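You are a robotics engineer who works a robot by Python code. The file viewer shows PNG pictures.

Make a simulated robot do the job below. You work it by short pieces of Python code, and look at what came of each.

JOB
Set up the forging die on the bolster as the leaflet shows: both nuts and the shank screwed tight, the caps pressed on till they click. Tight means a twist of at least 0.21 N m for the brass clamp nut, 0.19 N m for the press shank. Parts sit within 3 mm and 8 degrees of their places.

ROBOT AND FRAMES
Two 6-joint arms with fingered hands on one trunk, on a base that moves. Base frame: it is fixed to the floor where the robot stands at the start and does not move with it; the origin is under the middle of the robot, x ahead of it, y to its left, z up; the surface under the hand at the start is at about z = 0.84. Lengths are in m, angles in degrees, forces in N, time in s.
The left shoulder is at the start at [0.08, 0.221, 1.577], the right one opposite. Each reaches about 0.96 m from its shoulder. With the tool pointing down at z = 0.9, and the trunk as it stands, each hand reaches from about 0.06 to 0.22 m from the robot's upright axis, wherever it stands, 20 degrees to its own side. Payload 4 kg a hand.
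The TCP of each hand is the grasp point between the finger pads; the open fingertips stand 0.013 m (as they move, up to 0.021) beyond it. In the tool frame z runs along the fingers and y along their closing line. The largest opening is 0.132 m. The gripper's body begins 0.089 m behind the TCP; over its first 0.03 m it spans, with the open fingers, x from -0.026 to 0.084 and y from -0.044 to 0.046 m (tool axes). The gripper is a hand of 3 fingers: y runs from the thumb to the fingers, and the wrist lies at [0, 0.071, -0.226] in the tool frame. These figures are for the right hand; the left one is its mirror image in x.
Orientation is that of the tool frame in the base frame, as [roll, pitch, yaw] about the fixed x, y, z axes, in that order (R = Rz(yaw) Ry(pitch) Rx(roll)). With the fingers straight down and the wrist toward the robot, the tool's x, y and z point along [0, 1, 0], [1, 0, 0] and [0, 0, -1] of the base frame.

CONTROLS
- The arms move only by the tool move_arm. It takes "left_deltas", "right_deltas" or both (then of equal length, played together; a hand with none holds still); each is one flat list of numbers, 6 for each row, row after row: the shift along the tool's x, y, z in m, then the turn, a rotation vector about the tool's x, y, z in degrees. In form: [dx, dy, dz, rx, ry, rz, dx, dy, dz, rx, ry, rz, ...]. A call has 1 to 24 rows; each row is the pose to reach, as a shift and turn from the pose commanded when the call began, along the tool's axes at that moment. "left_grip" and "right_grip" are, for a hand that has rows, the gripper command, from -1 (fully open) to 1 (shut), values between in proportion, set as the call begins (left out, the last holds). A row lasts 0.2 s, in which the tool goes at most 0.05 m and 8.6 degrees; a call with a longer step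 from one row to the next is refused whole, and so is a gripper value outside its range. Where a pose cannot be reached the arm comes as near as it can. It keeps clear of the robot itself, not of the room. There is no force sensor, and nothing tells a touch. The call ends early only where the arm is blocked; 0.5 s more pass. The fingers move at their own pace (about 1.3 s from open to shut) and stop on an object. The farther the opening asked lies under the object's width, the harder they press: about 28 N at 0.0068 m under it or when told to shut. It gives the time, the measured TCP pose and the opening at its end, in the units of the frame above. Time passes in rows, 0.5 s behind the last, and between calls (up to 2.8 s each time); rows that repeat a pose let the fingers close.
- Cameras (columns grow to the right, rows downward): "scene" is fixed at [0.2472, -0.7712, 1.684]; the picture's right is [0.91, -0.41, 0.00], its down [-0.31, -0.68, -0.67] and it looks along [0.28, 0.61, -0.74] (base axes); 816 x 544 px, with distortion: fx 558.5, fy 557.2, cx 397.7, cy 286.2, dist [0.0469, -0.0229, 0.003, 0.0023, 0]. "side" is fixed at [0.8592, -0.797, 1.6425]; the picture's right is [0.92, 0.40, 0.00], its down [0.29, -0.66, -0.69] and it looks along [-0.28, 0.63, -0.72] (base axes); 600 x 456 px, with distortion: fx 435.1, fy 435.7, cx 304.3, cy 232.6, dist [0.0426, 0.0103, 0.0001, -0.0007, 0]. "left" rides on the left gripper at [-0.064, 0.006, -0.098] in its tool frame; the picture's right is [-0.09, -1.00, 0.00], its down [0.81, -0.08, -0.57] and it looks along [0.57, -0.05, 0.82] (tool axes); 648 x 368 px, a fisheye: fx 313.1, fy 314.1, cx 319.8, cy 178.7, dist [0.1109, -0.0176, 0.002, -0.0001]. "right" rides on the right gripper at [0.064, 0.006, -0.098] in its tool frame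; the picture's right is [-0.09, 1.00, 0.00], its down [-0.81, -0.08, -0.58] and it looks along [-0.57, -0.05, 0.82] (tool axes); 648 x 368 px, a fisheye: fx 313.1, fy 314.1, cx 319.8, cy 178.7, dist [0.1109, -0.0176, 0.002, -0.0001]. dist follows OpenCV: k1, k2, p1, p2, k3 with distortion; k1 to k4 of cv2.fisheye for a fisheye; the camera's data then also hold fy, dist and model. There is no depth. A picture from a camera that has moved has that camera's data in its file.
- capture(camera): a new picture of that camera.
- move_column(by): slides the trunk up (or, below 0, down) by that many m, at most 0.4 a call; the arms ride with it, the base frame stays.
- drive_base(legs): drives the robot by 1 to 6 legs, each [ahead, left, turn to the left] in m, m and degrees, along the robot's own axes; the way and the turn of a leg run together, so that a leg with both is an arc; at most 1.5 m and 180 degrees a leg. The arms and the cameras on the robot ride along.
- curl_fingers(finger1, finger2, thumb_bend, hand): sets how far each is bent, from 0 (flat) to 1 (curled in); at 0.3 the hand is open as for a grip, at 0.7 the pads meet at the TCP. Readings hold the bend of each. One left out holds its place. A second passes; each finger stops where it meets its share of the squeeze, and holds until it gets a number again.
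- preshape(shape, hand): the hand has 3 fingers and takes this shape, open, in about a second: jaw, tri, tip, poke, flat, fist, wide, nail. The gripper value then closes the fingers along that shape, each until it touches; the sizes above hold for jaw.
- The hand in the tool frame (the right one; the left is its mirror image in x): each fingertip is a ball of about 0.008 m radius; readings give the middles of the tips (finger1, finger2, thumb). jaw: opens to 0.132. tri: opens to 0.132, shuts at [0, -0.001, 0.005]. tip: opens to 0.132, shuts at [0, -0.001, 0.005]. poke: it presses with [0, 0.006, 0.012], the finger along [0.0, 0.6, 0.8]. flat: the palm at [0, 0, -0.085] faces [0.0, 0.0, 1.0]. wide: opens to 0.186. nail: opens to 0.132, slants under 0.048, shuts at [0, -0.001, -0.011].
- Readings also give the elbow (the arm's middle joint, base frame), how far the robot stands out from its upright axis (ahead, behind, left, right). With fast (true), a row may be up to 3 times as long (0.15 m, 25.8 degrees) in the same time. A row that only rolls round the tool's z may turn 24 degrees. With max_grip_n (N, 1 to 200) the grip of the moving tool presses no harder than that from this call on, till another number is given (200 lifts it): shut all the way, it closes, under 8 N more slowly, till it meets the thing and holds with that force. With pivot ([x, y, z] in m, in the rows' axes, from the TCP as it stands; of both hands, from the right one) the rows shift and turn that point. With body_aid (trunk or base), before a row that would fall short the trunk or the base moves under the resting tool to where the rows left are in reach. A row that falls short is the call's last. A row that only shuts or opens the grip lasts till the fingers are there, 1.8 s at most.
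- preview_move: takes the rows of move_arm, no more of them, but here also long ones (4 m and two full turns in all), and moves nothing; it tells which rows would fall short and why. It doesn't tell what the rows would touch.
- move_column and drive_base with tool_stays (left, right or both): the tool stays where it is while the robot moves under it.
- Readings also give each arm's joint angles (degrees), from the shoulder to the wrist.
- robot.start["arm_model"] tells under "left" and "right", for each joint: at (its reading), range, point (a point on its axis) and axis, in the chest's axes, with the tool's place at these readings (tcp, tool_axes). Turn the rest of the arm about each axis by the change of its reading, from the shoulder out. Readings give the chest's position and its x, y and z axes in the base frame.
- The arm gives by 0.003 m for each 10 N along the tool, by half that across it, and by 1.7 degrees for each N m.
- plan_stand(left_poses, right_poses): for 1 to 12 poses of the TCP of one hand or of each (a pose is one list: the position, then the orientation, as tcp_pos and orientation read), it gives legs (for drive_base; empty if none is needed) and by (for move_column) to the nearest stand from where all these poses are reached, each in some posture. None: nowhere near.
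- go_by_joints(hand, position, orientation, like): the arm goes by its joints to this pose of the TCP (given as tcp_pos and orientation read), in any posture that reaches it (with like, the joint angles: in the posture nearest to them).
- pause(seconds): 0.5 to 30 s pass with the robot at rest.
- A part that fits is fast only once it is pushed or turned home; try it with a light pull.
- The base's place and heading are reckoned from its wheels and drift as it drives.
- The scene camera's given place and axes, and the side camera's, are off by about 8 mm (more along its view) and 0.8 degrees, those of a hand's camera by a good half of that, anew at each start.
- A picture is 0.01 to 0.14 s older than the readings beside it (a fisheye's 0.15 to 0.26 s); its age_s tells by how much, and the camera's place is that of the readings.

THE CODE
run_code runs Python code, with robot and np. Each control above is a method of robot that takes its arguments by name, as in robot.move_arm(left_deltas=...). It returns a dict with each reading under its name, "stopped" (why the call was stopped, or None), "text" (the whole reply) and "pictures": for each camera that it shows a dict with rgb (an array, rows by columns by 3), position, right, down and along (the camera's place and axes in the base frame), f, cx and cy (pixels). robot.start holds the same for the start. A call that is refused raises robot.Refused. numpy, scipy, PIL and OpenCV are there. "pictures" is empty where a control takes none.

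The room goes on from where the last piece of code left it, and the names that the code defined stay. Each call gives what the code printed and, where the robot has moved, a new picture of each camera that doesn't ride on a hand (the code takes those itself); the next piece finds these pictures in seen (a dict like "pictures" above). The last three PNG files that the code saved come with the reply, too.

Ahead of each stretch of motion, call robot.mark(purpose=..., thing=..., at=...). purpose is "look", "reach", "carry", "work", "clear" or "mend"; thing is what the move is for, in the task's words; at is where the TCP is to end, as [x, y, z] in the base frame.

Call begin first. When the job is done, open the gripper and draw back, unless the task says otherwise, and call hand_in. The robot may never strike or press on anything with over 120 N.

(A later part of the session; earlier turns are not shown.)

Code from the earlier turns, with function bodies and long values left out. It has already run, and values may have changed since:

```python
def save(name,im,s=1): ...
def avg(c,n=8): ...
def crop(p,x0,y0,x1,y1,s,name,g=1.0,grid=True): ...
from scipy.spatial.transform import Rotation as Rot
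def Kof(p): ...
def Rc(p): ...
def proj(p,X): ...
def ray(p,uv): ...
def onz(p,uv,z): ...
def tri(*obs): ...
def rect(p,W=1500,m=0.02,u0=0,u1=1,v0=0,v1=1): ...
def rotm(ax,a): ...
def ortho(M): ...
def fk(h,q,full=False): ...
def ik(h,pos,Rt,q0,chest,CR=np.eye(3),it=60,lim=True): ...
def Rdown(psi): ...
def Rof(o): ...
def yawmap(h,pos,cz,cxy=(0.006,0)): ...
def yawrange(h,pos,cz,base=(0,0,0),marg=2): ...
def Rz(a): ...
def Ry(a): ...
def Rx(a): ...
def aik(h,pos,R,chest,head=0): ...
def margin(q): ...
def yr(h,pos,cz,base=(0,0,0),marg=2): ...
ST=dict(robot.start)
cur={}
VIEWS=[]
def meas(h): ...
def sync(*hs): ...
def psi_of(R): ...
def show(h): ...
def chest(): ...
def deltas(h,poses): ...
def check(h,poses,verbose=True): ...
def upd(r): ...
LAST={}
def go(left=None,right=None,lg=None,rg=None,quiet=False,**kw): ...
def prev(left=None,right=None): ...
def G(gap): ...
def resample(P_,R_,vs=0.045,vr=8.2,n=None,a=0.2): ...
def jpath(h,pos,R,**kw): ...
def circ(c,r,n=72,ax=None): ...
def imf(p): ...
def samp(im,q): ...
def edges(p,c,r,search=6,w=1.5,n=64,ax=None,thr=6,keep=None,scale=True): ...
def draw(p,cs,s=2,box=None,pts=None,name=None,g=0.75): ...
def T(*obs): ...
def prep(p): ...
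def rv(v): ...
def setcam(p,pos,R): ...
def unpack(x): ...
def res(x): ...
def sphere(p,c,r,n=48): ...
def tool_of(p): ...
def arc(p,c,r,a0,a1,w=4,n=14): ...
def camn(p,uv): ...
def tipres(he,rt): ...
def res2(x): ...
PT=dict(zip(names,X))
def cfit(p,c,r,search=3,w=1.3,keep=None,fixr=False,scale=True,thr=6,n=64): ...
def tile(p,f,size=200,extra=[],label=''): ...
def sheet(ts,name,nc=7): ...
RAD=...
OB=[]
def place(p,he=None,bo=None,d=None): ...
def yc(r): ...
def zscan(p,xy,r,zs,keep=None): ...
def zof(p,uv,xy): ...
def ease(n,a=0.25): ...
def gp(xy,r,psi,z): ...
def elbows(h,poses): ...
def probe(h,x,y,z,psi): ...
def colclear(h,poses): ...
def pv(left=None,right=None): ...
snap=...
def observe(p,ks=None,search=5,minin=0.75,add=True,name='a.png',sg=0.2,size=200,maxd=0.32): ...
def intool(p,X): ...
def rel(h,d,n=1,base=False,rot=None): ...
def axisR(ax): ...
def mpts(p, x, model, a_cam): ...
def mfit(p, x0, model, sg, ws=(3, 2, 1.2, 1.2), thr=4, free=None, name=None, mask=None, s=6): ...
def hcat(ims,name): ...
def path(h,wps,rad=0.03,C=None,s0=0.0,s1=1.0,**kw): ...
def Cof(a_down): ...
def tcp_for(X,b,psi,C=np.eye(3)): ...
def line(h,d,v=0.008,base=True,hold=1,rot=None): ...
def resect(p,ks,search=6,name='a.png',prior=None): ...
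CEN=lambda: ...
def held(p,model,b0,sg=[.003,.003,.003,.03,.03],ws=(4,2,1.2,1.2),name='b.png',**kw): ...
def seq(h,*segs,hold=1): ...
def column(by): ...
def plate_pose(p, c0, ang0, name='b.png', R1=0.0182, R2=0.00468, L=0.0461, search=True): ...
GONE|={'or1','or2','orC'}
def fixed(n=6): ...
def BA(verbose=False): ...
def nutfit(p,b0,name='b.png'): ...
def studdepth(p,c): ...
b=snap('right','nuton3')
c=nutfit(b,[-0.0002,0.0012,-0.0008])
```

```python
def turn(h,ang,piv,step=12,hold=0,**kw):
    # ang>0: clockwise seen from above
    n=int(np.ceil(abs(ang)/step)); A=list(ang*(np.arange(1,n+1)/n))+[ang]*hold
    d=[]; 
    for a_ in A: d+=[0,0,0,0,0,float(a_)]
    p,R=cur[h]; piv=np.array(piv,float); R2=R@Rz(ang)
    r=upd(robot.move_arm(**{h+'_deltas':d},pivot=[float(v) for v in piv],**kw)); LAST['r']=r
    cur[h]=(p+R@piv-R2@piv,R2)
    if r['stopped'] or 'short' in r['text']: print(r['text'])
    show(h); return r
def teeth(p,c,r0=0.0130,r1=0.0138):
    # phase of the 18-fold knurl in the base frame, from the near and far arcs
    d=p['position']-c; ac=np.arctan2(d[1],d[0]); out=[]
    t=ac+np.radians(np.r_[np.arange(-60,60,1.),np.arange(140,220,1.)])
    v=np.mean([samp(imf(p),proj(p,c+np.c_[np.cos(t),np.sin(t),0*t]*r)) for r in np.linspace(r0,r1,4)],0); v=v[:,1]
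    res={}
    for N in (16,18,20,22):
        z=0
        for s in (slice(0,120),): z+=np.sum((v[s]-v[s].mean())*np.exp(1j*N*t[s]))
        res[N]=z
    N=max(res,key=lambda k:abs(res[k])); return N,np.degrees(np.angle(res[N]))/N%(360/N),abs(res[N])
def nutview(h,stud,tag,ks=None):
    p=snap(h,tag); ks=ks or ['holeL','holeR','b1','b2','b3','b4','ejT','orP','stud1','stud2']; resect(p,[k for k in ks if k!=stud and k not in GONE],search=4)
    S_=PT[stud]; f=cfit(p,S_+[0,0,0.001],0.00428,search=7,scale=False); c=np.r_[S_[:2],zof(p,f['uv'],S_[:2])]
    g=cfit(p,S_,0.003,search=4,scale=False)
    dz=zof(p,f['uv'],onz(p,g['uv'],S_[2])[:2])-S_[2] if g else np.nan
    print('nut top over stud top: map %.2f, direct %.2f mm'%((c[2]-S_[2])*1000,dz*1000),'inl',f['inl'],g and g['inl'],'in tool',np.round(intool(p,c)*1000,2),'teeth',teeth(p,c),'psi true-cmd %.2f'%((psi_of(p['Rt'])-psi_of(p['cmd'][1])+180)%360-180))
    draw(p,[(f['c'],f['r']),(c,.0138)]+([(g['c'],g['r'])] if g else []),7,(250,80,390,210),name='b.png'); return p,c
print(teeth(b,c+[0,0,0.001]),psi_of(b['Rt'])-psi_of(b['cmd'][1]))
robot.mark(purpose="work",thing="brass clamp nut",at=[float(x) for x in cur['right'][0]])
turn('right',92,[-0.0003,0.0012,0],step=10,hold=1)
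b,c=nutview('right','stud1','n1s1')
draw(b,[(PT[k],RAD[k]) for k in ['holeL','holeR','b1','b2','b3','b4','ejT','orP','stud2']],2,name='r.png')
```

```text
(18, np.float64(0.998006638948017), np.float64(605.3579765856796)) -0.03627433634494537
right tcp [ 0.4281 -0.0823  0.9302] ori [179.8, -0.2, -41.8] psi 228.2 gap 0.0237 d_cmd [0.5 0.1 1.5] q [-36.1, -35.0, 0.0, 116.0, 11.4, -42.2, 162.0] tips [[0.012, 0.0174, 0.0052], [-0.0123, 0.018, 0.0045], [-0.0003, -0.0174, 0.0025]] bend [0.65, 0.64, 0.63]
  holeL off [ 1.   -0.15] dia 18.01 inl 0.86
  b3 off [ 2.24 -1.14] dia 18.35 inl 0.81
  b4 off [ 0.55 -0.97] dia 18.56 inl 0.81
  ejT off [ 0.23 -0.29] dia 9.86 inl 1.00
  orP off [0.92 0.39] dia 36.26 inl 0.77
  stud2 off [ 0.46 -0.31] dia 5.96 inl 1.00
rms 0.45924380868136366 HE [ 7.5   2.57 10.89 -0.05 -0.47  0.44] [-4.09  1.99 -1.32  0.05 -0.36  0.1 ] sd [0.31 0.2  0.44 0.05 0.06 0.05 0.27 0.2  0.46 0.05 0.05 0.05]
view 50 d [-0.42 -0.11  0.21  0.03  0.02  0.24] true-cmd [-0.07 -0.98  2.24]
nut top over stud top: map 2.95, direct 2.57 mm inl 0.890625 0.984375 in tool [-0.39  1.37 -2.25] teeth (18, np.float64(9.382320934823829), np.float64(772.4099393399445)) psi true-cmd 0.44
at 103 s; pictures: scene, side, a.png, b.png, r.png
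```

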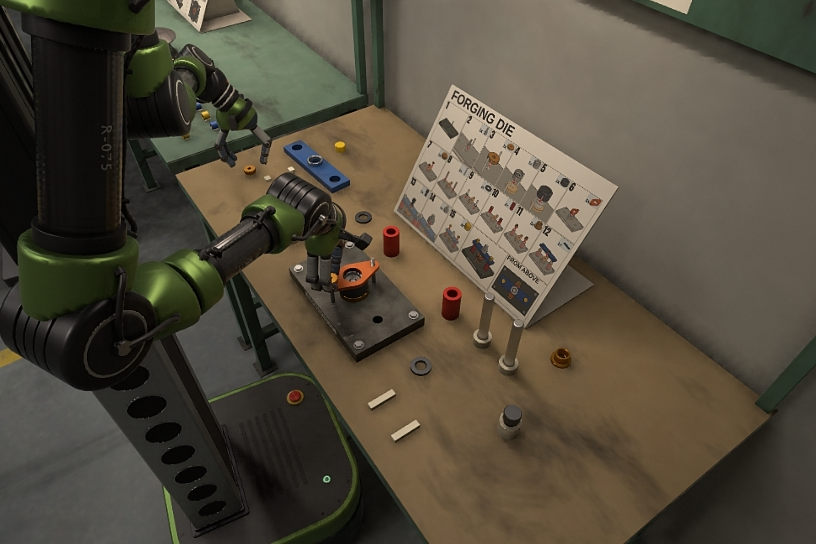

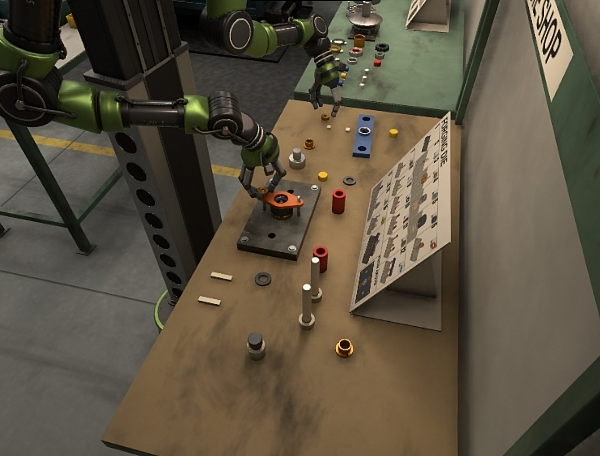

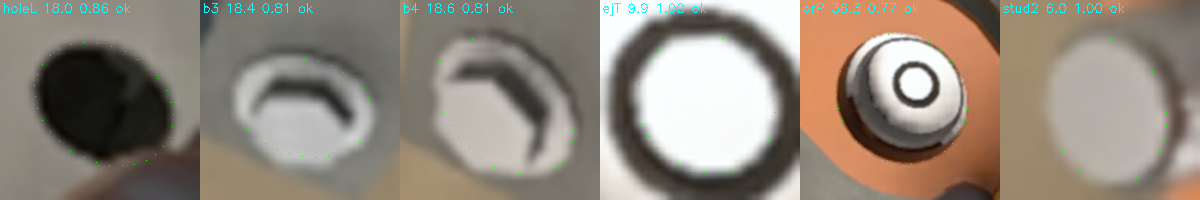

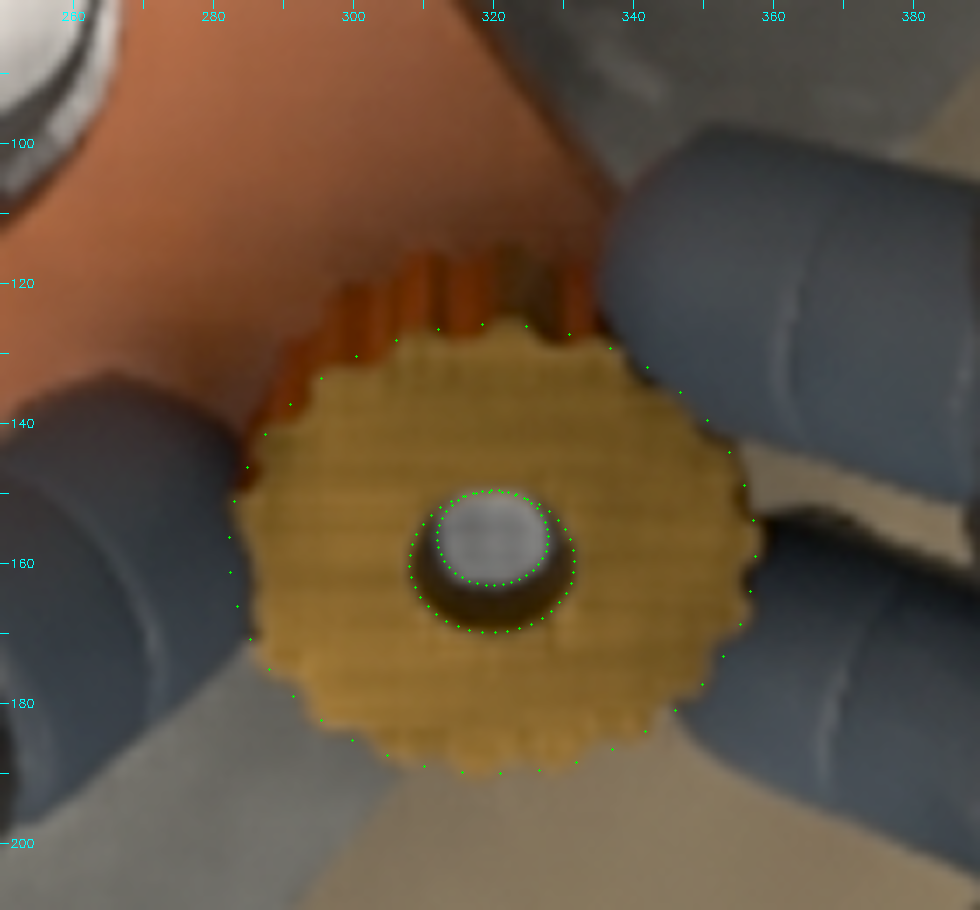

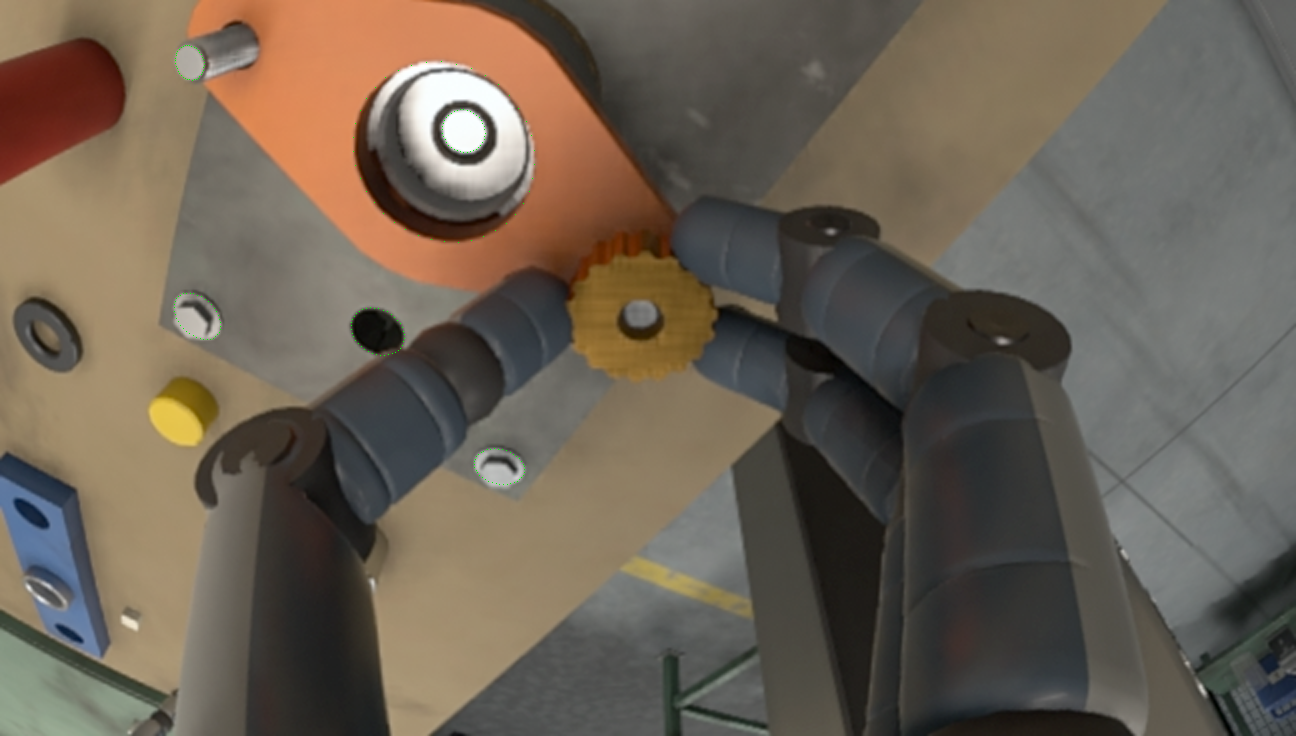

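```python
def turn(h,ang,piv,step=12,pre=0,hold=0,dz=0,quiet=False,**kw):
    n=int(np.ceil(abs(ang)/step)); S_=[0]*pre+list(np.arange(1,n+1)/n)+[1]*hold
    d=[]
    for s in S_: d+=[0,0,float(dz*min(1,s*2)),0,0,float(ang*s)]
    p,R=cur[h]; piv=np.array(piv,float); R2=R@Rz(ang)
    r=upd(robot.move_arm(**{h+'_deltas':d},pivot=[float(v) for v in piv],**kw)); LAST['r']=r
    cur[h]=(p+R@(piv+[0,0,dz])-R2@piv,R2)
    if r['stopped'] or 'short' in r['text']: print(r['text'])
    if not quiet: show(h)
    return r
def shift(h,dz,**kw): return go(**{h:rel(h,[0,0,dz],base=True)},quiet=True,**kw)
PIV=[-0.0003,0.0012,0]
go(right=rel('right',[0,0,0.003],base=True,n=1),rg=G(0.038))
turn('right',-97,PIV,step=20,hold=1)
b,c=nutview('right','stud1','n1open')
save('c.png',draw(b,[],6,(230,70,410,220)))
```

```text
right tcp [ 0.4262 -0.0827  0.9322] ori [179.9, -0.2, -41.9] psi 228.1 gap 0.0314 d_cmd [-1.4 -0.3  0.5] q [-36.4, -35.2, 0.0, 116.4, 11.0, -42.3, 162.7] tips [[0.0117, 0.0213, 0.0051], [-0.0114, 0.023, 0.0046], [-0.0007, -0.0231, 0.0028]] bend [0.62, 0.61, 0.6]
right tcp [ 0.4251 -0.0814  0.9318] ori [-179.8, 0.1, 54.9] psi 324.9 gap 0.037 d_cmd [-0.6  0.8  0.1] q [-24.1, -20.5, 0.0, 107.8, 35.3, -107.1, 63.8] tips [[0.012, 0.0274, 0.0048], [-0.0125, 0.0267, 0.0053], [0.0005, -0.0274, 0.0041]] bend [0.59, 0.59, 0.59]
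  b2 off [1.87 2.86] dia 18.67 inl 0.81
  ejT off [-0.39  1.22] dia 9.86 inl 1.00
rms 0.5458135196006328 HE [ 7.49  2.55 10.89 -0.06 -0.47  0.44] [-4.09  2.01 -1.3   0.06 -0.36  0.11] sd [0.31 0.2  0.44 0.05 0.06 0.05 0.27 0.2  0.46 0.05 0.05 0.05]
view 51 d [ 0.22 -0.38 -0.2  -0.06  0.02 -1.1 ] true-cmd [ 0.24 -0.04  0.62]
nut top over stud top: map 2.94, direct 2.35 mm inl 0.859375 1.0 in tool [-1.39  1.39 -0.86] teeth (18, np.float64(8.462000970969118), np.float64(652.3918067478573)) psi true-cmd -1.18
at 105 s; pictures: scene, side, a.png, b.png, c.png
```

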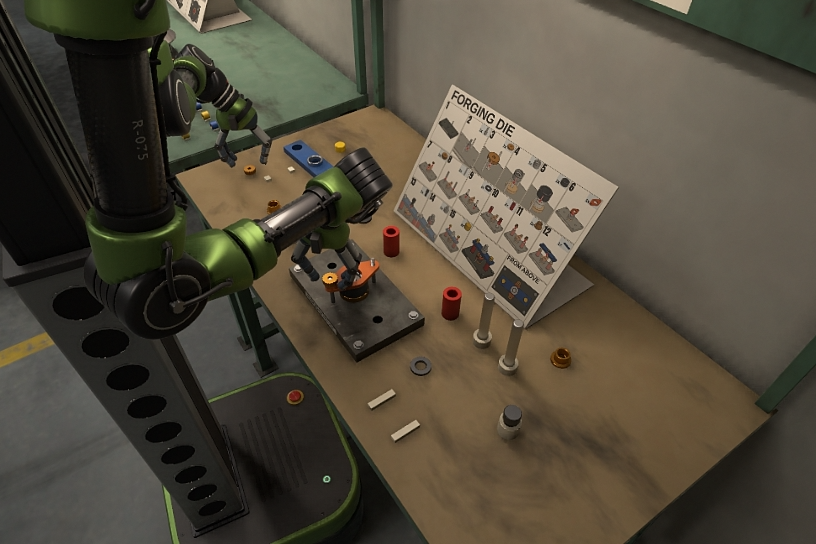

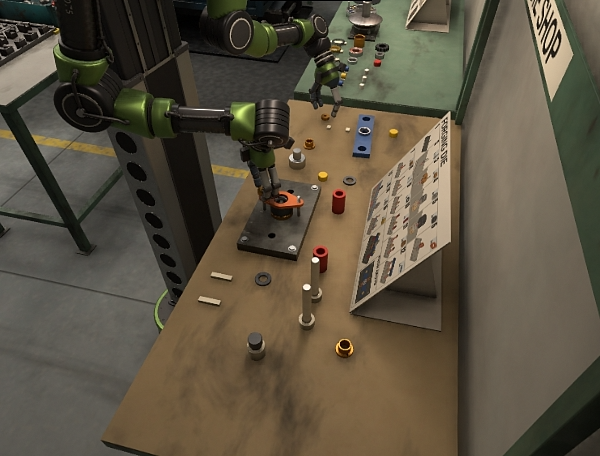

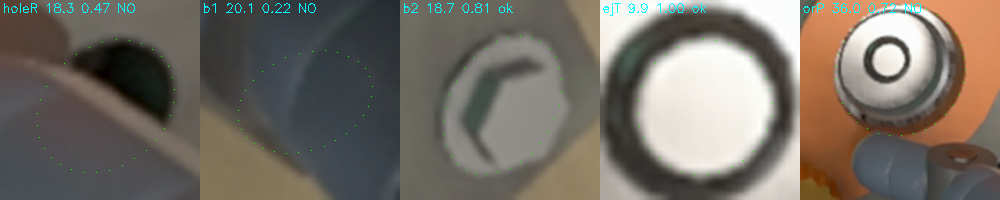

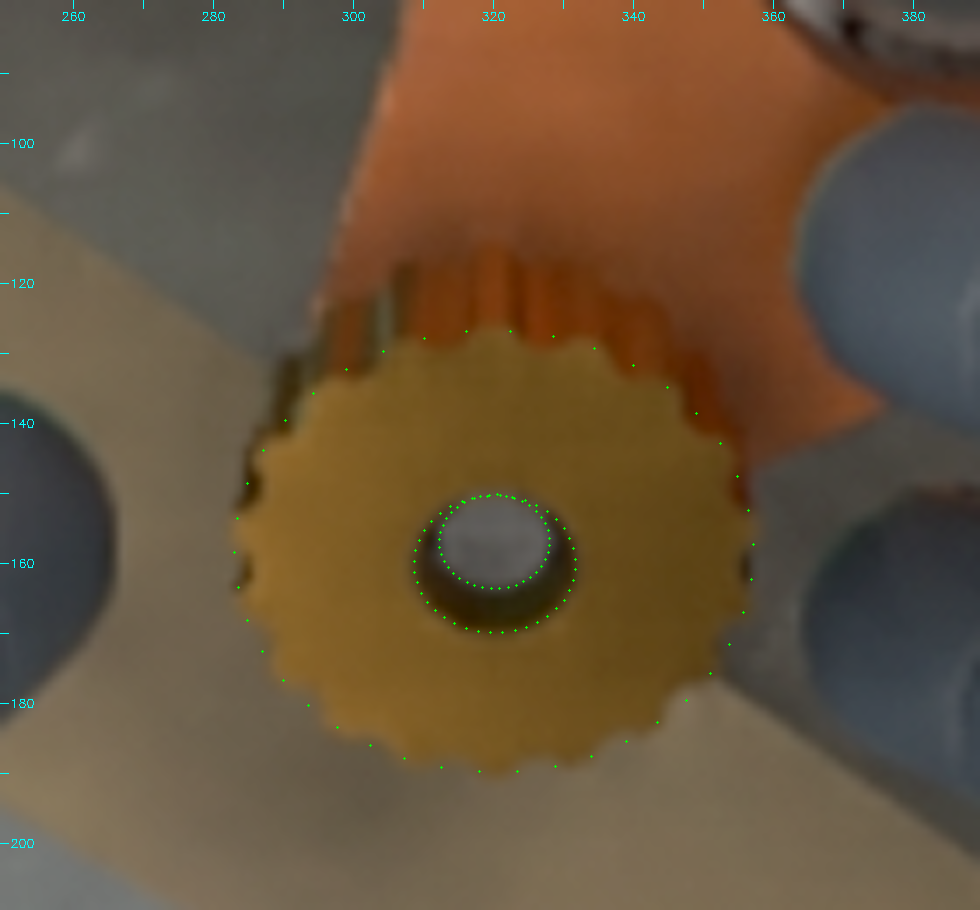

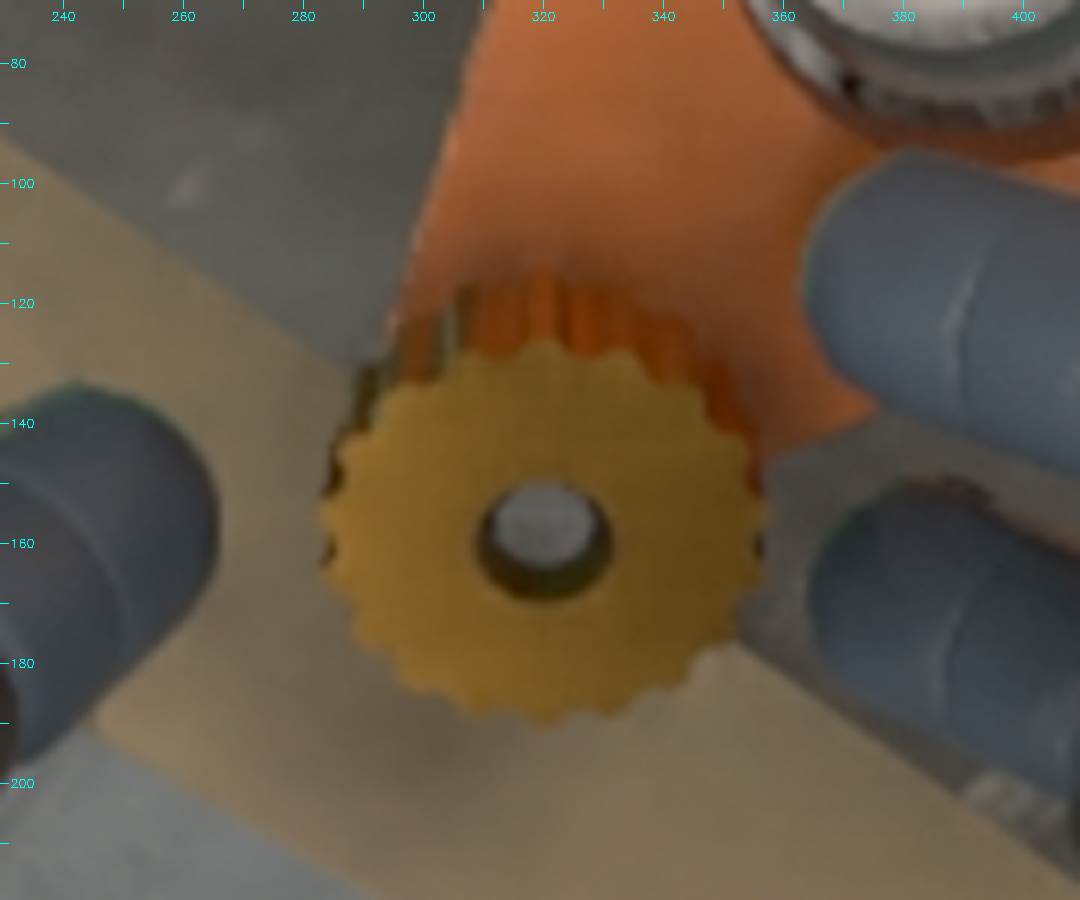

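```python
OB[:]=[o for o in OB if o[0]!=51]
def quick(h,stud,tag='q'):
    p=snap(h,tag,n=3); S_=PT[stud]
    g=cfit(p,S_,0.003,search=8,scale=False); c0=onz(p,g['uv'],S_[2])
    dzs=[]
    f=cfit(p,c0+[0,0,quick.z],0.00428,search=3,scale=False); dz=zof(p,f['uv'],c0[:2])-S_[2]; c=c0+[0,0,dz]; quick.z=dz
    N,ph,am=teeth(p,c); ps=psi_of(p['Rt'])
    print('  nut top over stud top %.2f mm (inl %.2f %.2f) knurl-in-hand %.1f  in tool'%(dz*1000,f['inl'],g['inl'],(ph-ps)%20),np.round(intool(p,c)*1000,1),'psi read-cmd %.2f'%((ps-psi_of(p['cmd'][1])+180)%360-180),'gap',ST[h+'_finger_gap'])
    quick.im=draw(p,[(f['c'],f['r']),(g['c'],g['r'])],4,(260,90,380,200)); return p,c
quick.z=0.0023
def stroke(h,ang,piv,force,dz=0.0005):
    turn(h,ang,piv,step=14,pre=2,hold=1,dz=dz,quiet=True,max_grip_n=force,**{h+'_grip':1.0})
def rewind(h,ang,piv):
    turn(h,-ang,piv,step=20,pre=1,hold=0,quiet=True,**{h+'_grip':G(0.038)})
PIV=[-0.0003,0.0012,0]; ims=[]
for i in range(3):
    if i: rewind('right',97,PIV)
    stroke('right',97,PIV,10,dz=0.0003); quick('right','stud1'); ims.append(quick.im)
hcat(ims,'b.png'); show('right')
```

```text
nut top over stud top 2.09 mm (inl 0.77 1.00) knurl-in-hand 9.0  in tool [-0.7  2.  -0.1] psi read-cmd 0.00 gap 0.0191
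  nut top over stud top 2.08 mm (inl 0.88 1.00) knurl-in-hand 11.9  in tool [-1.4  1.6 -1. ] psi read-cmd 0.21 gap 0.0189
  nut top over stud top 1.75 mm (inl 0.80 1.00) knurl-in-hand 16.0  in tool [-1.6  1.9 -1.2] psi read-cmd -0.04 gap 0.0201
right tcp [ 0.4277 -0.0842  0.9312] ori [179.9, -0.1, -42.1] psi 227.9 gap 0.0201 d_cmd [ 0.1 -1.8  0.4] q [-35.9, -34.9, 0.0, 116.0, 11.4, -42.5, 162.1] tips [[0.0122, 0.0169, 0.0053], [-0.0126, 0.0197, 0.0055], [-0.0003, -0.0177, 0.0039]] bend [0.65, 0.63, 0.64]
at 120 s; pictures: scene, side, b.png
```

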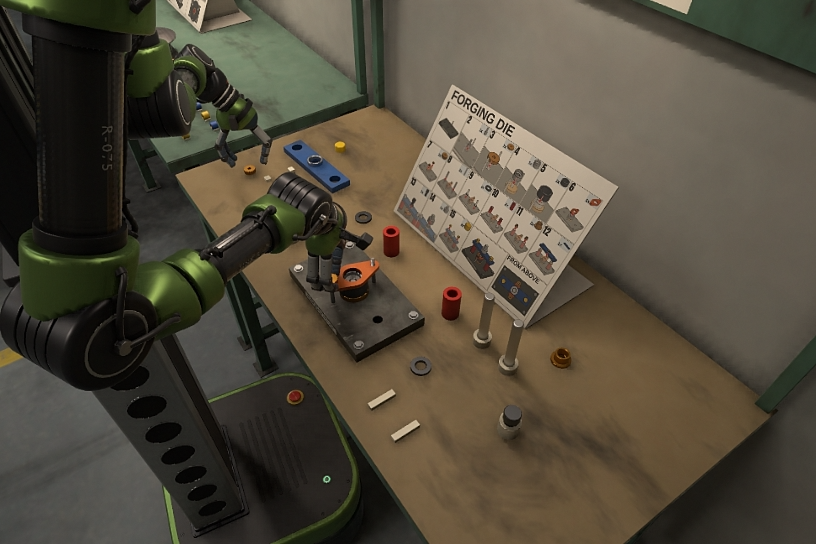

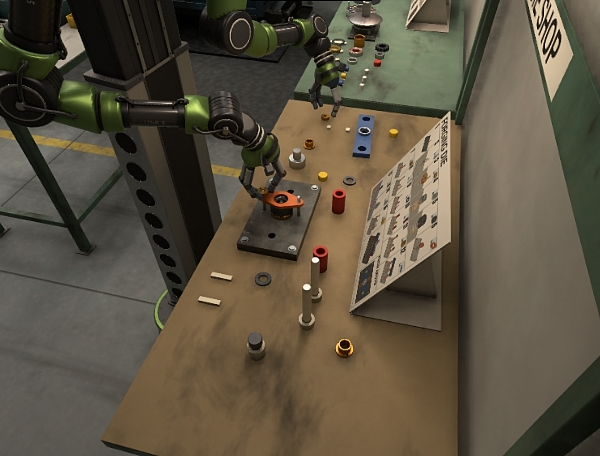

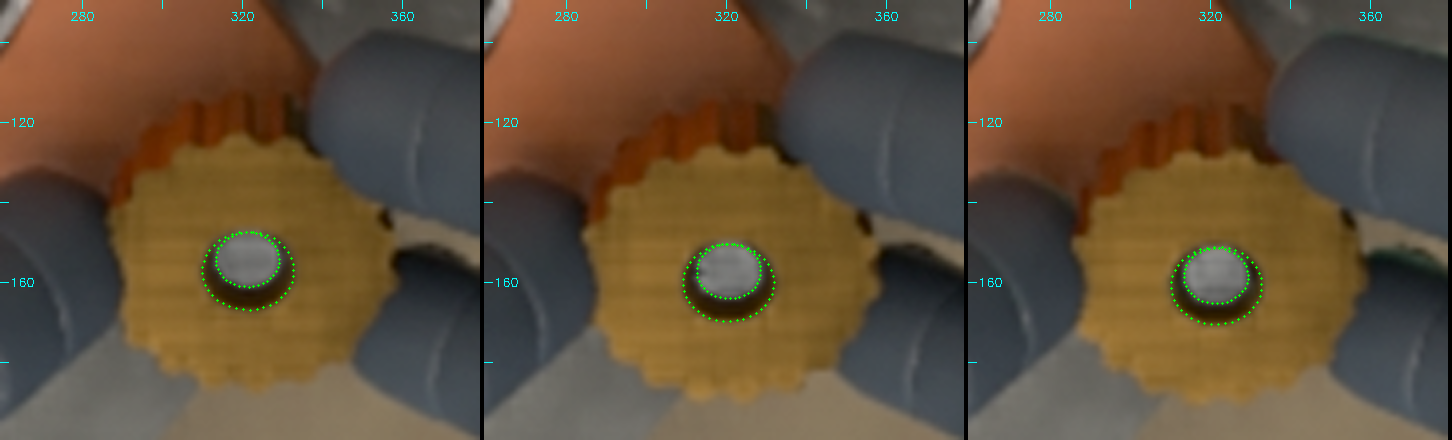

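```python
def runs(h,stud,ang,back0,piv,n,force=10,ph0=None):
    ims=[]; ph=ph0
    for i in range(n):
        back=back0 if i==0 else ang
        rewind(h,back,piv); stroke(h,ang,piv,force,dz=0.0003)
        if LAST['r']['stopped']: break
        p,c=quick(h,stud); ims.append(quick.im); ph2=(teeth(p,c)[1]-psi_of(p['Rt']))%20
        slip=((ph2-(ph-back))+10)%20-10 if ph is not None else 0; ph=ph2; print('   slip (mod 20) %.1f'%slip)
        if abs(slip)>3: break
    hcat(ims[-3:],'b.png'); show(h); return ph
PIV=[-0.0005,0.0014,0]
PH=runs('right','stud1',107,103,PIV,4,ph0=16.0)
```

```text
nut top over stud top 1.83 mm (inl 0.70 1.00) knurl-in-hand 19.1  in tool [-1.2  1.4 -1.2] psi read-cmd 0.15 gap 0.0206
   slip (mod 20) 6.1
right tcp [ 0.4285 -0.0838  0.9302] ori [179.8, 0.0, -45.8] psi 224.2 gap 0.0206 d_cmd [ 0.9 -1.3 -0.3] q [-37.7, -35.0, 0.0, 116.0, 6.2, -41.5, 170.4] tips [[0.0119, 0.0169, 0.0054], [-0.0124, 0.018, 0.0046], [0.0001, -0.018, 0.0035]] bend [0.65, 0.64, 0.64]
at 127 s; pictures: scene, side, b.png
```

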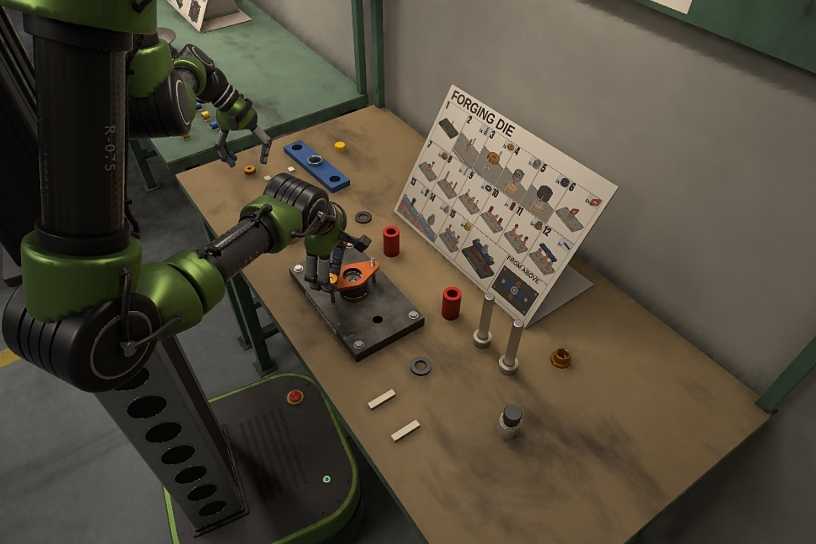

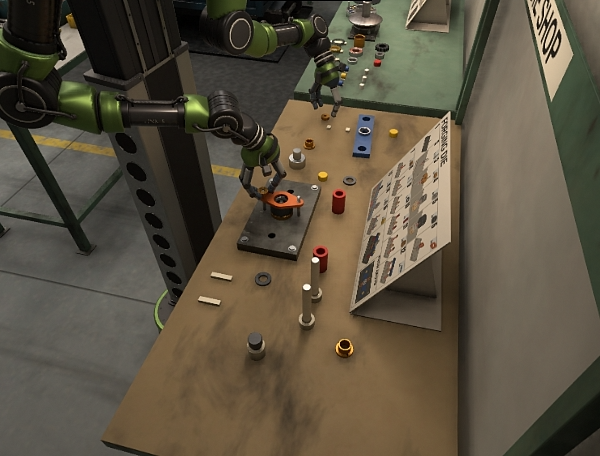

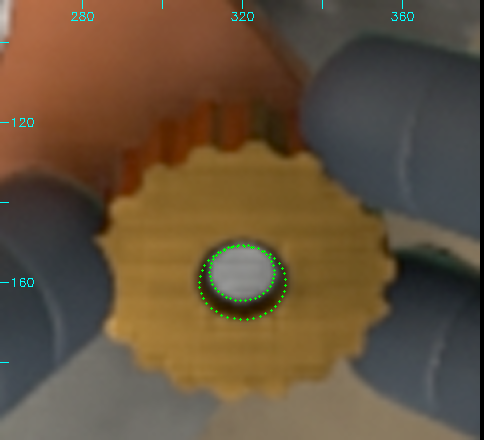

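```python
def nuth(p,stud,z0=0.002):
    S_=PT[stud]; g=cfit(p,S_,0.003,search=8,scale=False); c0=onz(p,g['uv'],S_[2]); out=[]
    d=p['position']-c0; ac=np.arctan2(d[1],d[0]); im=imf(p)
    # knurl top face: mean outline of the far arc, and the bore's far edge
    x=np.r_[c0+[0,0,z0],0,0]; best=[]
    zs=np.arange(-0.006,0.005,0.00005); t=ac+np.radians(np.linspace(125,235,25)); U=np.c_[np.cos(t),np.sin(t),0*t]
    sc=[ (samp(im,proj(p,c0+[0,0,z]+U*0.00455))-samp(im,proj(p,c0+[0,0,z]+U*0.00400)))[:,0].mean()-(samp(im,proj(p,c0+[0,0,z]+U*0.00455))-samp(im,proj(p,c0+[0,0,z]+U*0.00400)))[:,2].mean() for z in zs]
    sc=np.array(sc); w=np.maximum(sc-0.8*sc.max(),0); return (w*zs).sum()/w.sum(),c0
for p in VIEWS[48:]:
    z,c0=nuth(p,'stud1'); print(p['id'],p['tag'],'psi %.0f'%psi_of(p['Rt']),'h %.2f'%(z*1000),'phase %.1f'%teeth(p,c0+[0,0,z])[1])
```

```text
48 nuton2 psi 320 h 2.67 phase 1.5
49 nuton3 psi 320 h 2.69 phase 1.3
50 n1s1 psi 228 h 2.61 phase 9.5
51 n1open psi 324 h 2.34 phase 8.5
52 q psi 228 h 1.95 phase 17.1
53 q psi 228 h 1.76 phase 0.1
54 q psi 228 h 1.41 phase 4.1
55 q psi 224 h 1.12 phase 3.5
at 127 s; pictures: none, as the robot has not moved
```

```python
def stroke(h,ang,piv,force,dz=0.0003,pre=3):
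    turn(h,ang,piv,step=15.5,pre=pre,hold=1,dz=dz,quiet=True,max_grip_n=force,**{h+'_grip':1.0})
def look_nut(h,stud):
    p=snap(h,'q',n=3); S_=PT[stud]; z,c0=nuth2(p,stud); c=c0+[0,0,z]; ph=teeth(p,c)[1]
    look_nut.im=draw(p,[(c,.00428),(c0,.003),(c,.0138)],4,(260,90,380,200))
    print('  h %.2f phase %.1f in tool'%(z*1000,ph),np.round(intool(p,c)*1000,1),'psi read-cmd %.2f'%((psi_of(p['Rt'])-psi_of(p['cmd'][1])+180)%360-180),'gap',ST[h+'_finger_gap'],'t',ST['clock'])
    return z,ph
def nuth2(p,stud):
    # bore edge, and when the stud stands out and hides it, the knurl's mean outline
    S_=PT[stud]; g=cfit(p,S_,0.003,search=8,scale=False); c0=onz(p,g['uv'],S_[2])
    d=p['position']-c0; ac=np.arctan2(d[1],d[0]); im=imf(p); zs=np.arange(-0.006,0.005,0.00005)
    t=ac+np.radians(np.r_[np.linspace(-50,30,81)]); U=np.c_[np.cos(t),np.sin(t),0*t]
    t2=ac+np.radians(np.linspace(150,210,61)); U2=np.c_[np.cos(t2),np.sin(t2),0*t2]
    def peak(U,r,dr):
        sc=np.array([np.linalg.norm((samp(im,proj(p,c0+[0,0,z]+U*(r+dr)))-samp(im,proj(p,c0+[0,0,z]+U*(r-dr)))).mean(0)) for z in zs]); w=np.maximum(sc-0.8*sc.max(),0); return (w*zs).sum()/w.sum()
    z1=nuth(p,stud)[0]; z2=peak(U,0.0134,0.0007); z3=peak(U2,0.0134,0.0007); nuth2.all=(z1,z2,z3); print('   bore %.2f near %.2f far %.2f'%(z1*1000,z2*1000,z3*1000),end='')
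    return (z1 if z1>-0.0003 and abs(z1-(z2+z3)/2)<0.001 else (z2+z3)/2),c0
for p in VIEWS[50:]: nuth2(p,'stud1'); print()
def runs(h,stud,ang,piv,n,z,ph,force=10,back0=None):
    ims=[]
    for i in range(n):
        rewind(h,back0 if (i==0 and back0) else ang,piv); stroke(h,ang,piv,force)
        if LAST['r']['stopped']: break
        z2,ph2=look_nut(h,stud); ims.append(look_nut.im); slip=((ph2-(ph-ang))+5)%20-5; dzz=z-z2; z,ph=z2,ph2; print('      slip %.1f sink %.2f'%(slip,dzz*1000))
        if abs(slip)>3.5: break
    hcat(ims[-3:],'b.png'); show(h); return z,ph
NZ,PH=runs('right','stud1',106,PIV,5,0.00112,3.5,back0=107)
```

```text
bore 2.61 near 2.51 far 2.87
   bore 2.34 near 1.63 far 2.78
   bore 1.95 near 1.94 far 2.19
   bore 1.76 near 1.54 far 2.12
   bore 1.41 near 1.30 far 1.67
   bore 1.12 near 0.77 far 1.37
   bore 0.72 near 0.59 far 0.91  h 0.72 phase 1.1 in tool [-1.   1.2 -0.2] psi read-cmd -0.27 gap 0.0212 t 133.4
      slip 3.6 sink 0.40
right tcp [ 0.4273 -0.0849  0.9303] ori [179.9, 0.2, -45.3] psi 224.7 gap 0.0212 d_cmd [-0.3 -2.4  0.1] q [-37.2, -35.1, 0.0, 116.0, 7.4, -41.4, 168.7] tips [[0.0121, 0.0153, 0.0052], [-0.012, 0.0184, 0.0053], [0.0001, -0.0184, 0.0032]] bend [0.65, 0.64, 0.64]
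at 133 s; pictures: scene, side, b.png
```

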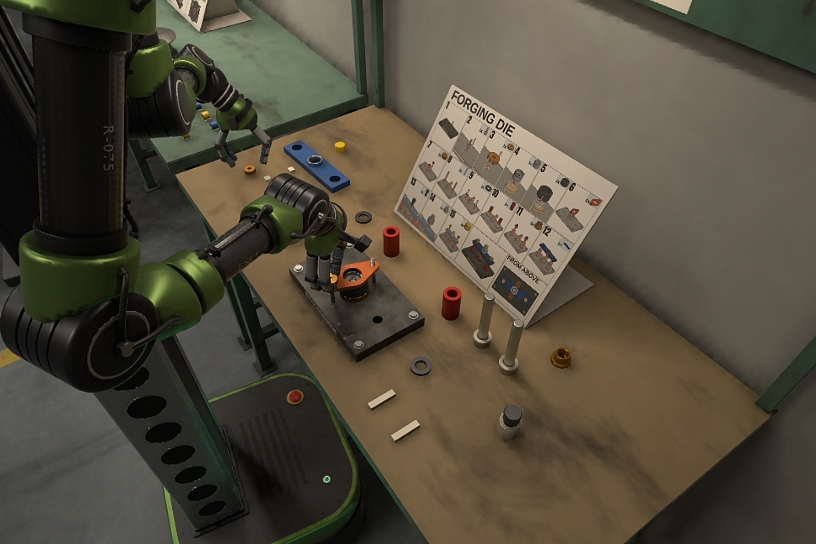

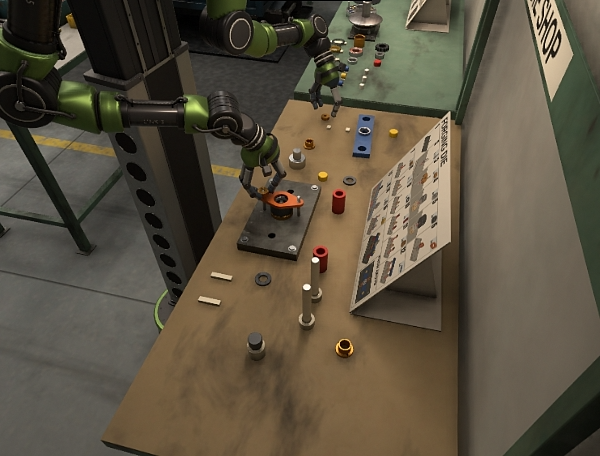

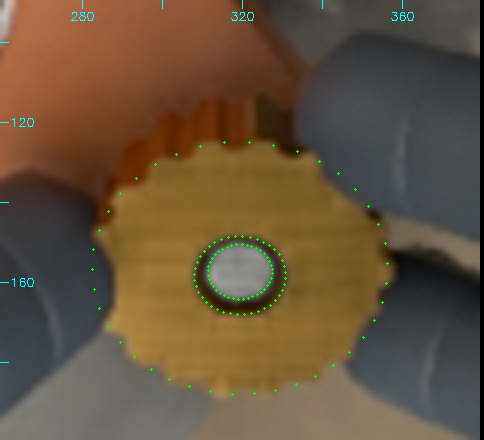

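```python
def runs(h,stud,ang,piv,n,z,ph,force=10,back0=None):
    ims=[]
    for i in range(n):
        rewind(h,back0 if (i==0 and back0) else ang,piv); stroke(h,ang,piv,force,dz=0.00034,pre=2)
        if LAST['r']['stopped']: break
        z2,ph2=look_nut(h,stud); ims.append(look_nut.im); slip=((ph2-(ph-ang))+4)%20-4; dzz=z-z2; z,ph=z2,ph2; print('      slip %.1f sink %.2f'%(slip,dzz*1000))
        if slip>7.5 or dzz<0.00012: break
    hcat(ims[-3:],'b.png'); show(h); return z,ph
PIV=[-0.0007,0.0014,0]
NZ,PH=runs('right','stud1',106,PIV,6,NZ,PH)
```

```text
bore 0.31 near 0.45 far 0.75  h 0.31 phase 16.6 in tool [-1.3  1.6 -0. ] psi read-cmd 0.01 gap 0.0189 t 139.4
      slip 1.5 sink 0.41
   bore -0.06 near -0.13 far 0.28  h -0.06 phase 10.6 in tool [-1.3  1.8  0.2] psi read-cmd -0.08 gap 0.0181 t 145.4
      slip -0.0 sink 0.37
   bore -0.50 near -0.07 far -0.26  h -0.16 phase 4.8 in tool [-0.9  1.5 -1. ] psi read-cmd -0.02 gap 0.0196 t 151.6
      slip 0.2 sink 0.11
right tcp [ 0.428  -0.0838  0.9282] ori [-179.9, 0.0, -45.1] psi 224.9 gap 0.0196 d_cmd [ 0.4 -1.3 -0.9] q [-37.4, -35.1, 0.0, 115.8, 7.2, -41.1, 168.6] tips [[0.0122, 0.0148, 0.0054], [-0.0121, 0.0187, 0.0055], [0.0001, -0.0182, 0.004]] bend [0.66, 0.64, 0.64]
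at 152 s; pictures: scene, side, b.png
```

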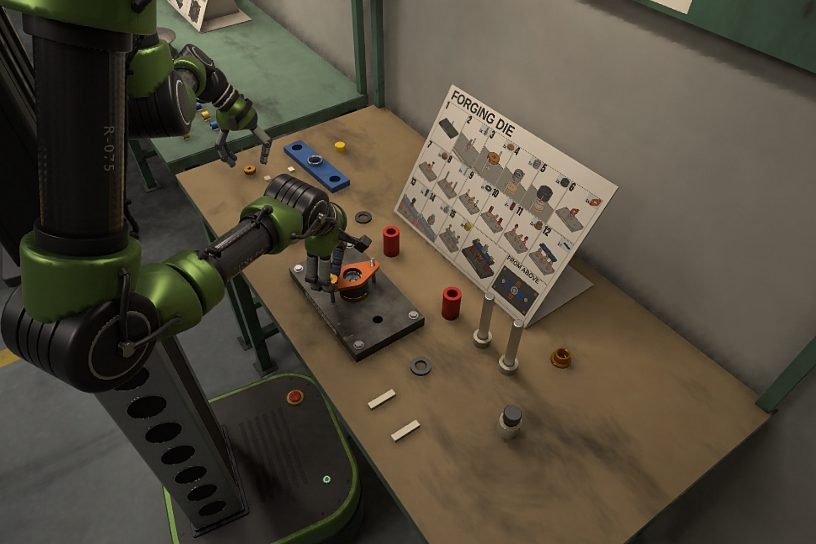

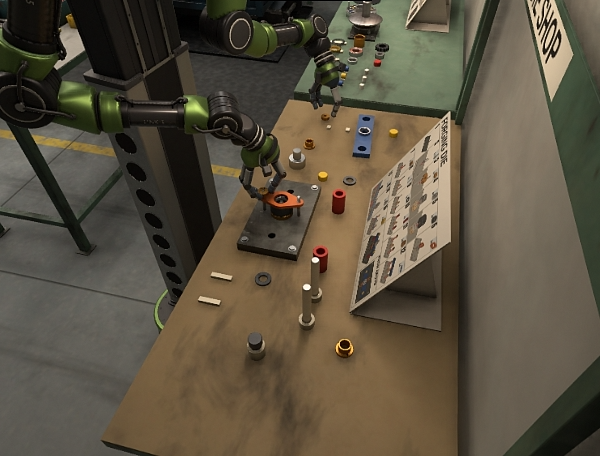

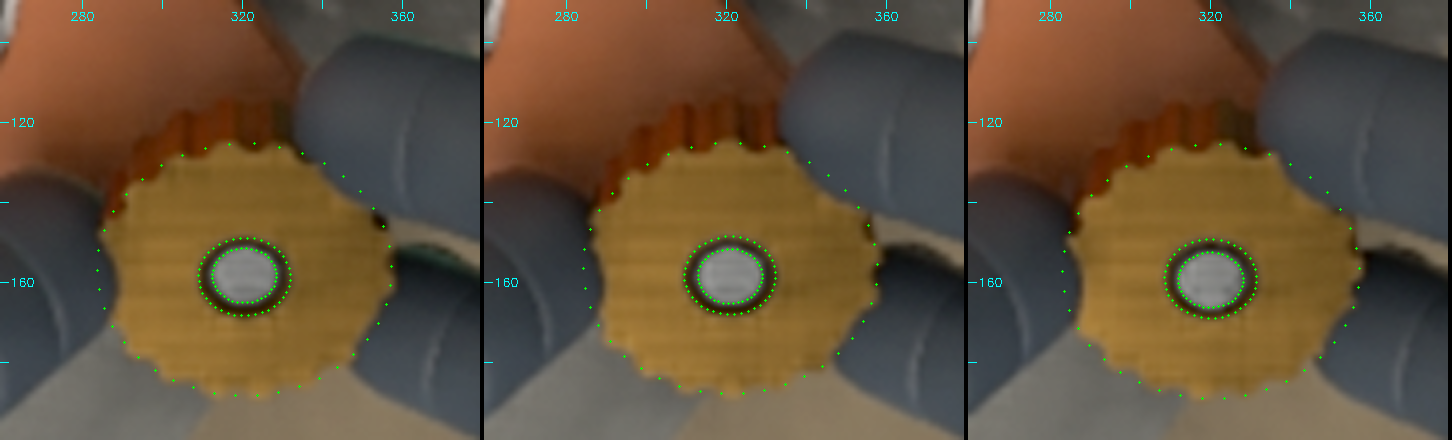

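```python
def nuth2(p,stud):
    S_=PT[stud]; g=cfit(p,S_,0.003,search=8,scale=False); c0=onz(p,g['uv'],S_[2])
    d=p['position']-c0; ac=np.arctan2(d[1],d[0]); im=imf(p); zs=np.arange(-0.006,0.005,0.00005)
    def peak(a0,a1,r,dr,sg):
        t=ac+np.radians(np.linspace(a0,a1,61)); U=np.c_[np.cos(t),np.sin(t),0*t]
        sc=np.array([sg*((samp(im,proj(p,c0+[0,0,z]+U*(r+dr)))-samp(im,proj(p,c0+[0,0,z]+U*(r-dr)))).mean(0)@[1,0,-1]) for z in zs]); w=np.maximum(sc-0.8*sc.max(),0); return (w*zs).sum()/w.sum()
    zf=peak(125,235,.00428,.00028,1); zn=peak(-55,55,.00428,.00028,1); zo=peak(150,210,.0134,.0007,-1)
    print('   bore far %.2f near %.2f outline %.2f'%(zf*1000,zn*1000,zo*1000),end='')
    return (zf if zo>0.0003 else zn),c0
for p in VIEWS[55:]: NZ=nuth2(p,'stud1')[0]; print()
NZ,PH=runs('right','stud1',108,PIV,6,NZ,PH,back0=107)
```

```text
bore far 1.11 near 1.17 outline 1.53
   bore far 0.71 near 0.83 outline 1.19
   bore far 0.30 near 0.53 outline 0.82
   bore far -0.06 near 0.17 outline 0.34
   bore far -0.50 near -0.12 outline -0.14
   bore far -0.72 near -0.60 outline -0.24  h -0.60 phase 16.1 in tool [-1.3  1.3  0. ] psi read-cmd 0.07 gap 0.0194 t 157.6
      slip -0.7 sink 0.48
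   bore far -0.98 near -0.90 outline -0.61  h -0.90 phase 19.7 in tool [-2.7  1.6 -0.4] psi read-cmd 0.25 gap 0.0195 t 163.5
      slip 11.6 sink 0.30
right tcp [ 0.4287 -0.0846  0.9288] ori [179.9, 0.1, -45.7] psi 224.3 gap 0.0195 d_cmd [ 1.1 -2.1  0.3] q [-37.2, -35.0, 0.0, 115.6, 6.7, -41.2, 169.5] tips [[0.012, 0.014, 0.0053], [-0.0114, 0.0194, 0.0057], [-0.0004, -0.0181, 0.0036]] bend [0.66, 0.63, 0.64]
at 164 s; pictures: scene, side, b.png
```

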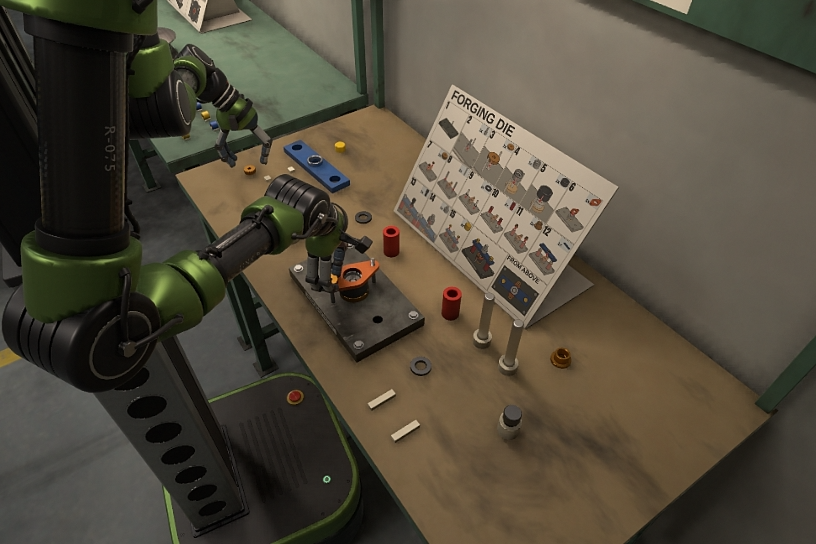

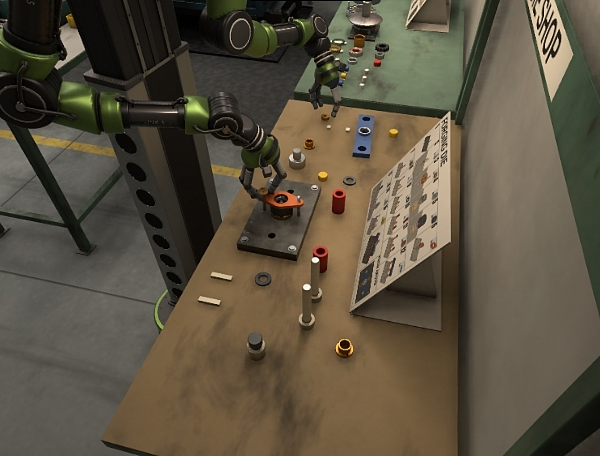

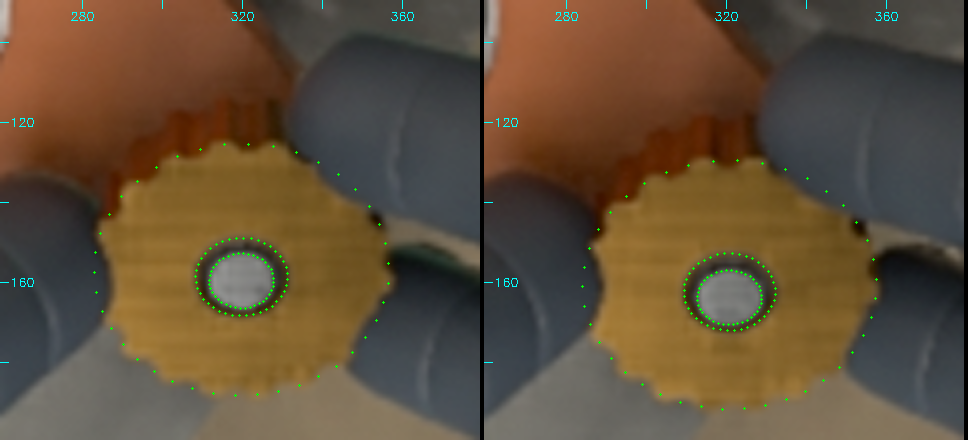

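```python
rewind('right',66,PIV)
go(right=rel('right',[0,0,0])*3,rg=1,max_grip_n=26,quiet=True)
def tq(h,stud,tag,ks=('holeL','holeR','b1','b2','b3','b4','ejT','stud1','stud2','washR','washL')):
    p=snap(h,tag); p['sg']=[.002]*3+[.002,.002,.02]
    observe(p,[k for k in ks if k!=stud and k not in GONE],search=5,minin=0.8); BA()
    z,c0=nuth2(p,stud); ph=teeth(p,c0+[0,0,z])[1]
    e=Rot.from_matrix(p['Rt']@p['cmd'][1].T).as_rotvec(degrees=True); e2=Rot.from_matrix(p['Rm']@p['cmd'][1].T).as_rotvec(degrees=True)
    print('\n h %.2f phase %.1f rot true-cmd'%(z*1000,ph),np.round(e,2),'read-cmd',np.round(e2,2),'pos',np.round((p['t']-p['cmd'][0])*1000,1),'in tool',np.round(intool(p,c0+[0,0,z])*1000,1)); return p
p1=tq('right','stud1','t0')
turn('right',30,PIV,step=5,hold=1)
p2=tq('right','stud1','t1')
hcat([draw(p,[],4,(240,70,400,220)) for p in (p1,p2)],'b.png')
```

```text
holeR off [ 0.13 -0.1 ] dia 18.41 inl 1.00
  b3 off [ 0.53 -0.37] dia 18.49 inl 0.83
  ejT off [ 0.18 -0.1 ] dia 9.81 inl 1.00
rms 0.45701026163272257 HE [ 7.5   2.57 10.9  -0.05 -0.47  0.44] [-4.09  1.99 -1.31  0.06 -0.36  0.1 ] sd [0.31 0.2  0.44 0.05 0.06 0.05 0.27 0.2  0.46 0.05 0.05 0.05]
   bore far -0.94 near -0.91 outline -0.63
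 h -0.91 phase 15.5 rot true-cmd [-0.08  0.22  0.13] read-cmd [-0.12  0.2   0.11] pos [ 1.4 -0.1 -0.6] in tool [-2.3  1.9 -1.4]
right tcp [ 0.4286 -0.0827  0.928 ] ori [-179.9, 0.2, -9.6] psi 260.4 gap 0.0202 d_cmd [ 1.6 -1.  -0.5] q [-24.1, -31.3, 0.0, 113.8, 36.9, -63.1, 112.2] tips [[0.012, 0.0134, 0.0038], [-0.0124, 0.0184, 0.006], [0.0002, -0.0156, 0.003]] bend [0.67, 0.63, 0.64]
  holeL off [ 1.28 -0.29] dia 18.41 inl 1.00
  b1 off [-2.08 -0.64] dia 18.60 inl 0.95
  b4 off [ 2.38 -0.8 ] dia 18.88 inl 0.84
  ejT off [-0.16 -1.38] dia 9.85 inl 1.00
rms 0.45718526836605416 HE [ 7.51  2.57 10.89 -0.05 -0.47  0.45] [-4.1   1.97 -1.31  0.05 -0.36  0.1 ] sd [0.31 0.2  0.44 0.05 0.06 0.05 0.27 0.2  0.46 0.05 0.05 0.05]
   bore far -1.01 near -0.78 outline -0.90
 h -0.78 phase 8.3 rot true-cmd [0.11 0.21 1.38] read-cmd [0.17 0.18 0.43] pos [ 1.9 -0.9 -1.5] in tool [-1.9  2.1 -2.5]
at 170 s; pictures: scene, side, a.png, b.png
```

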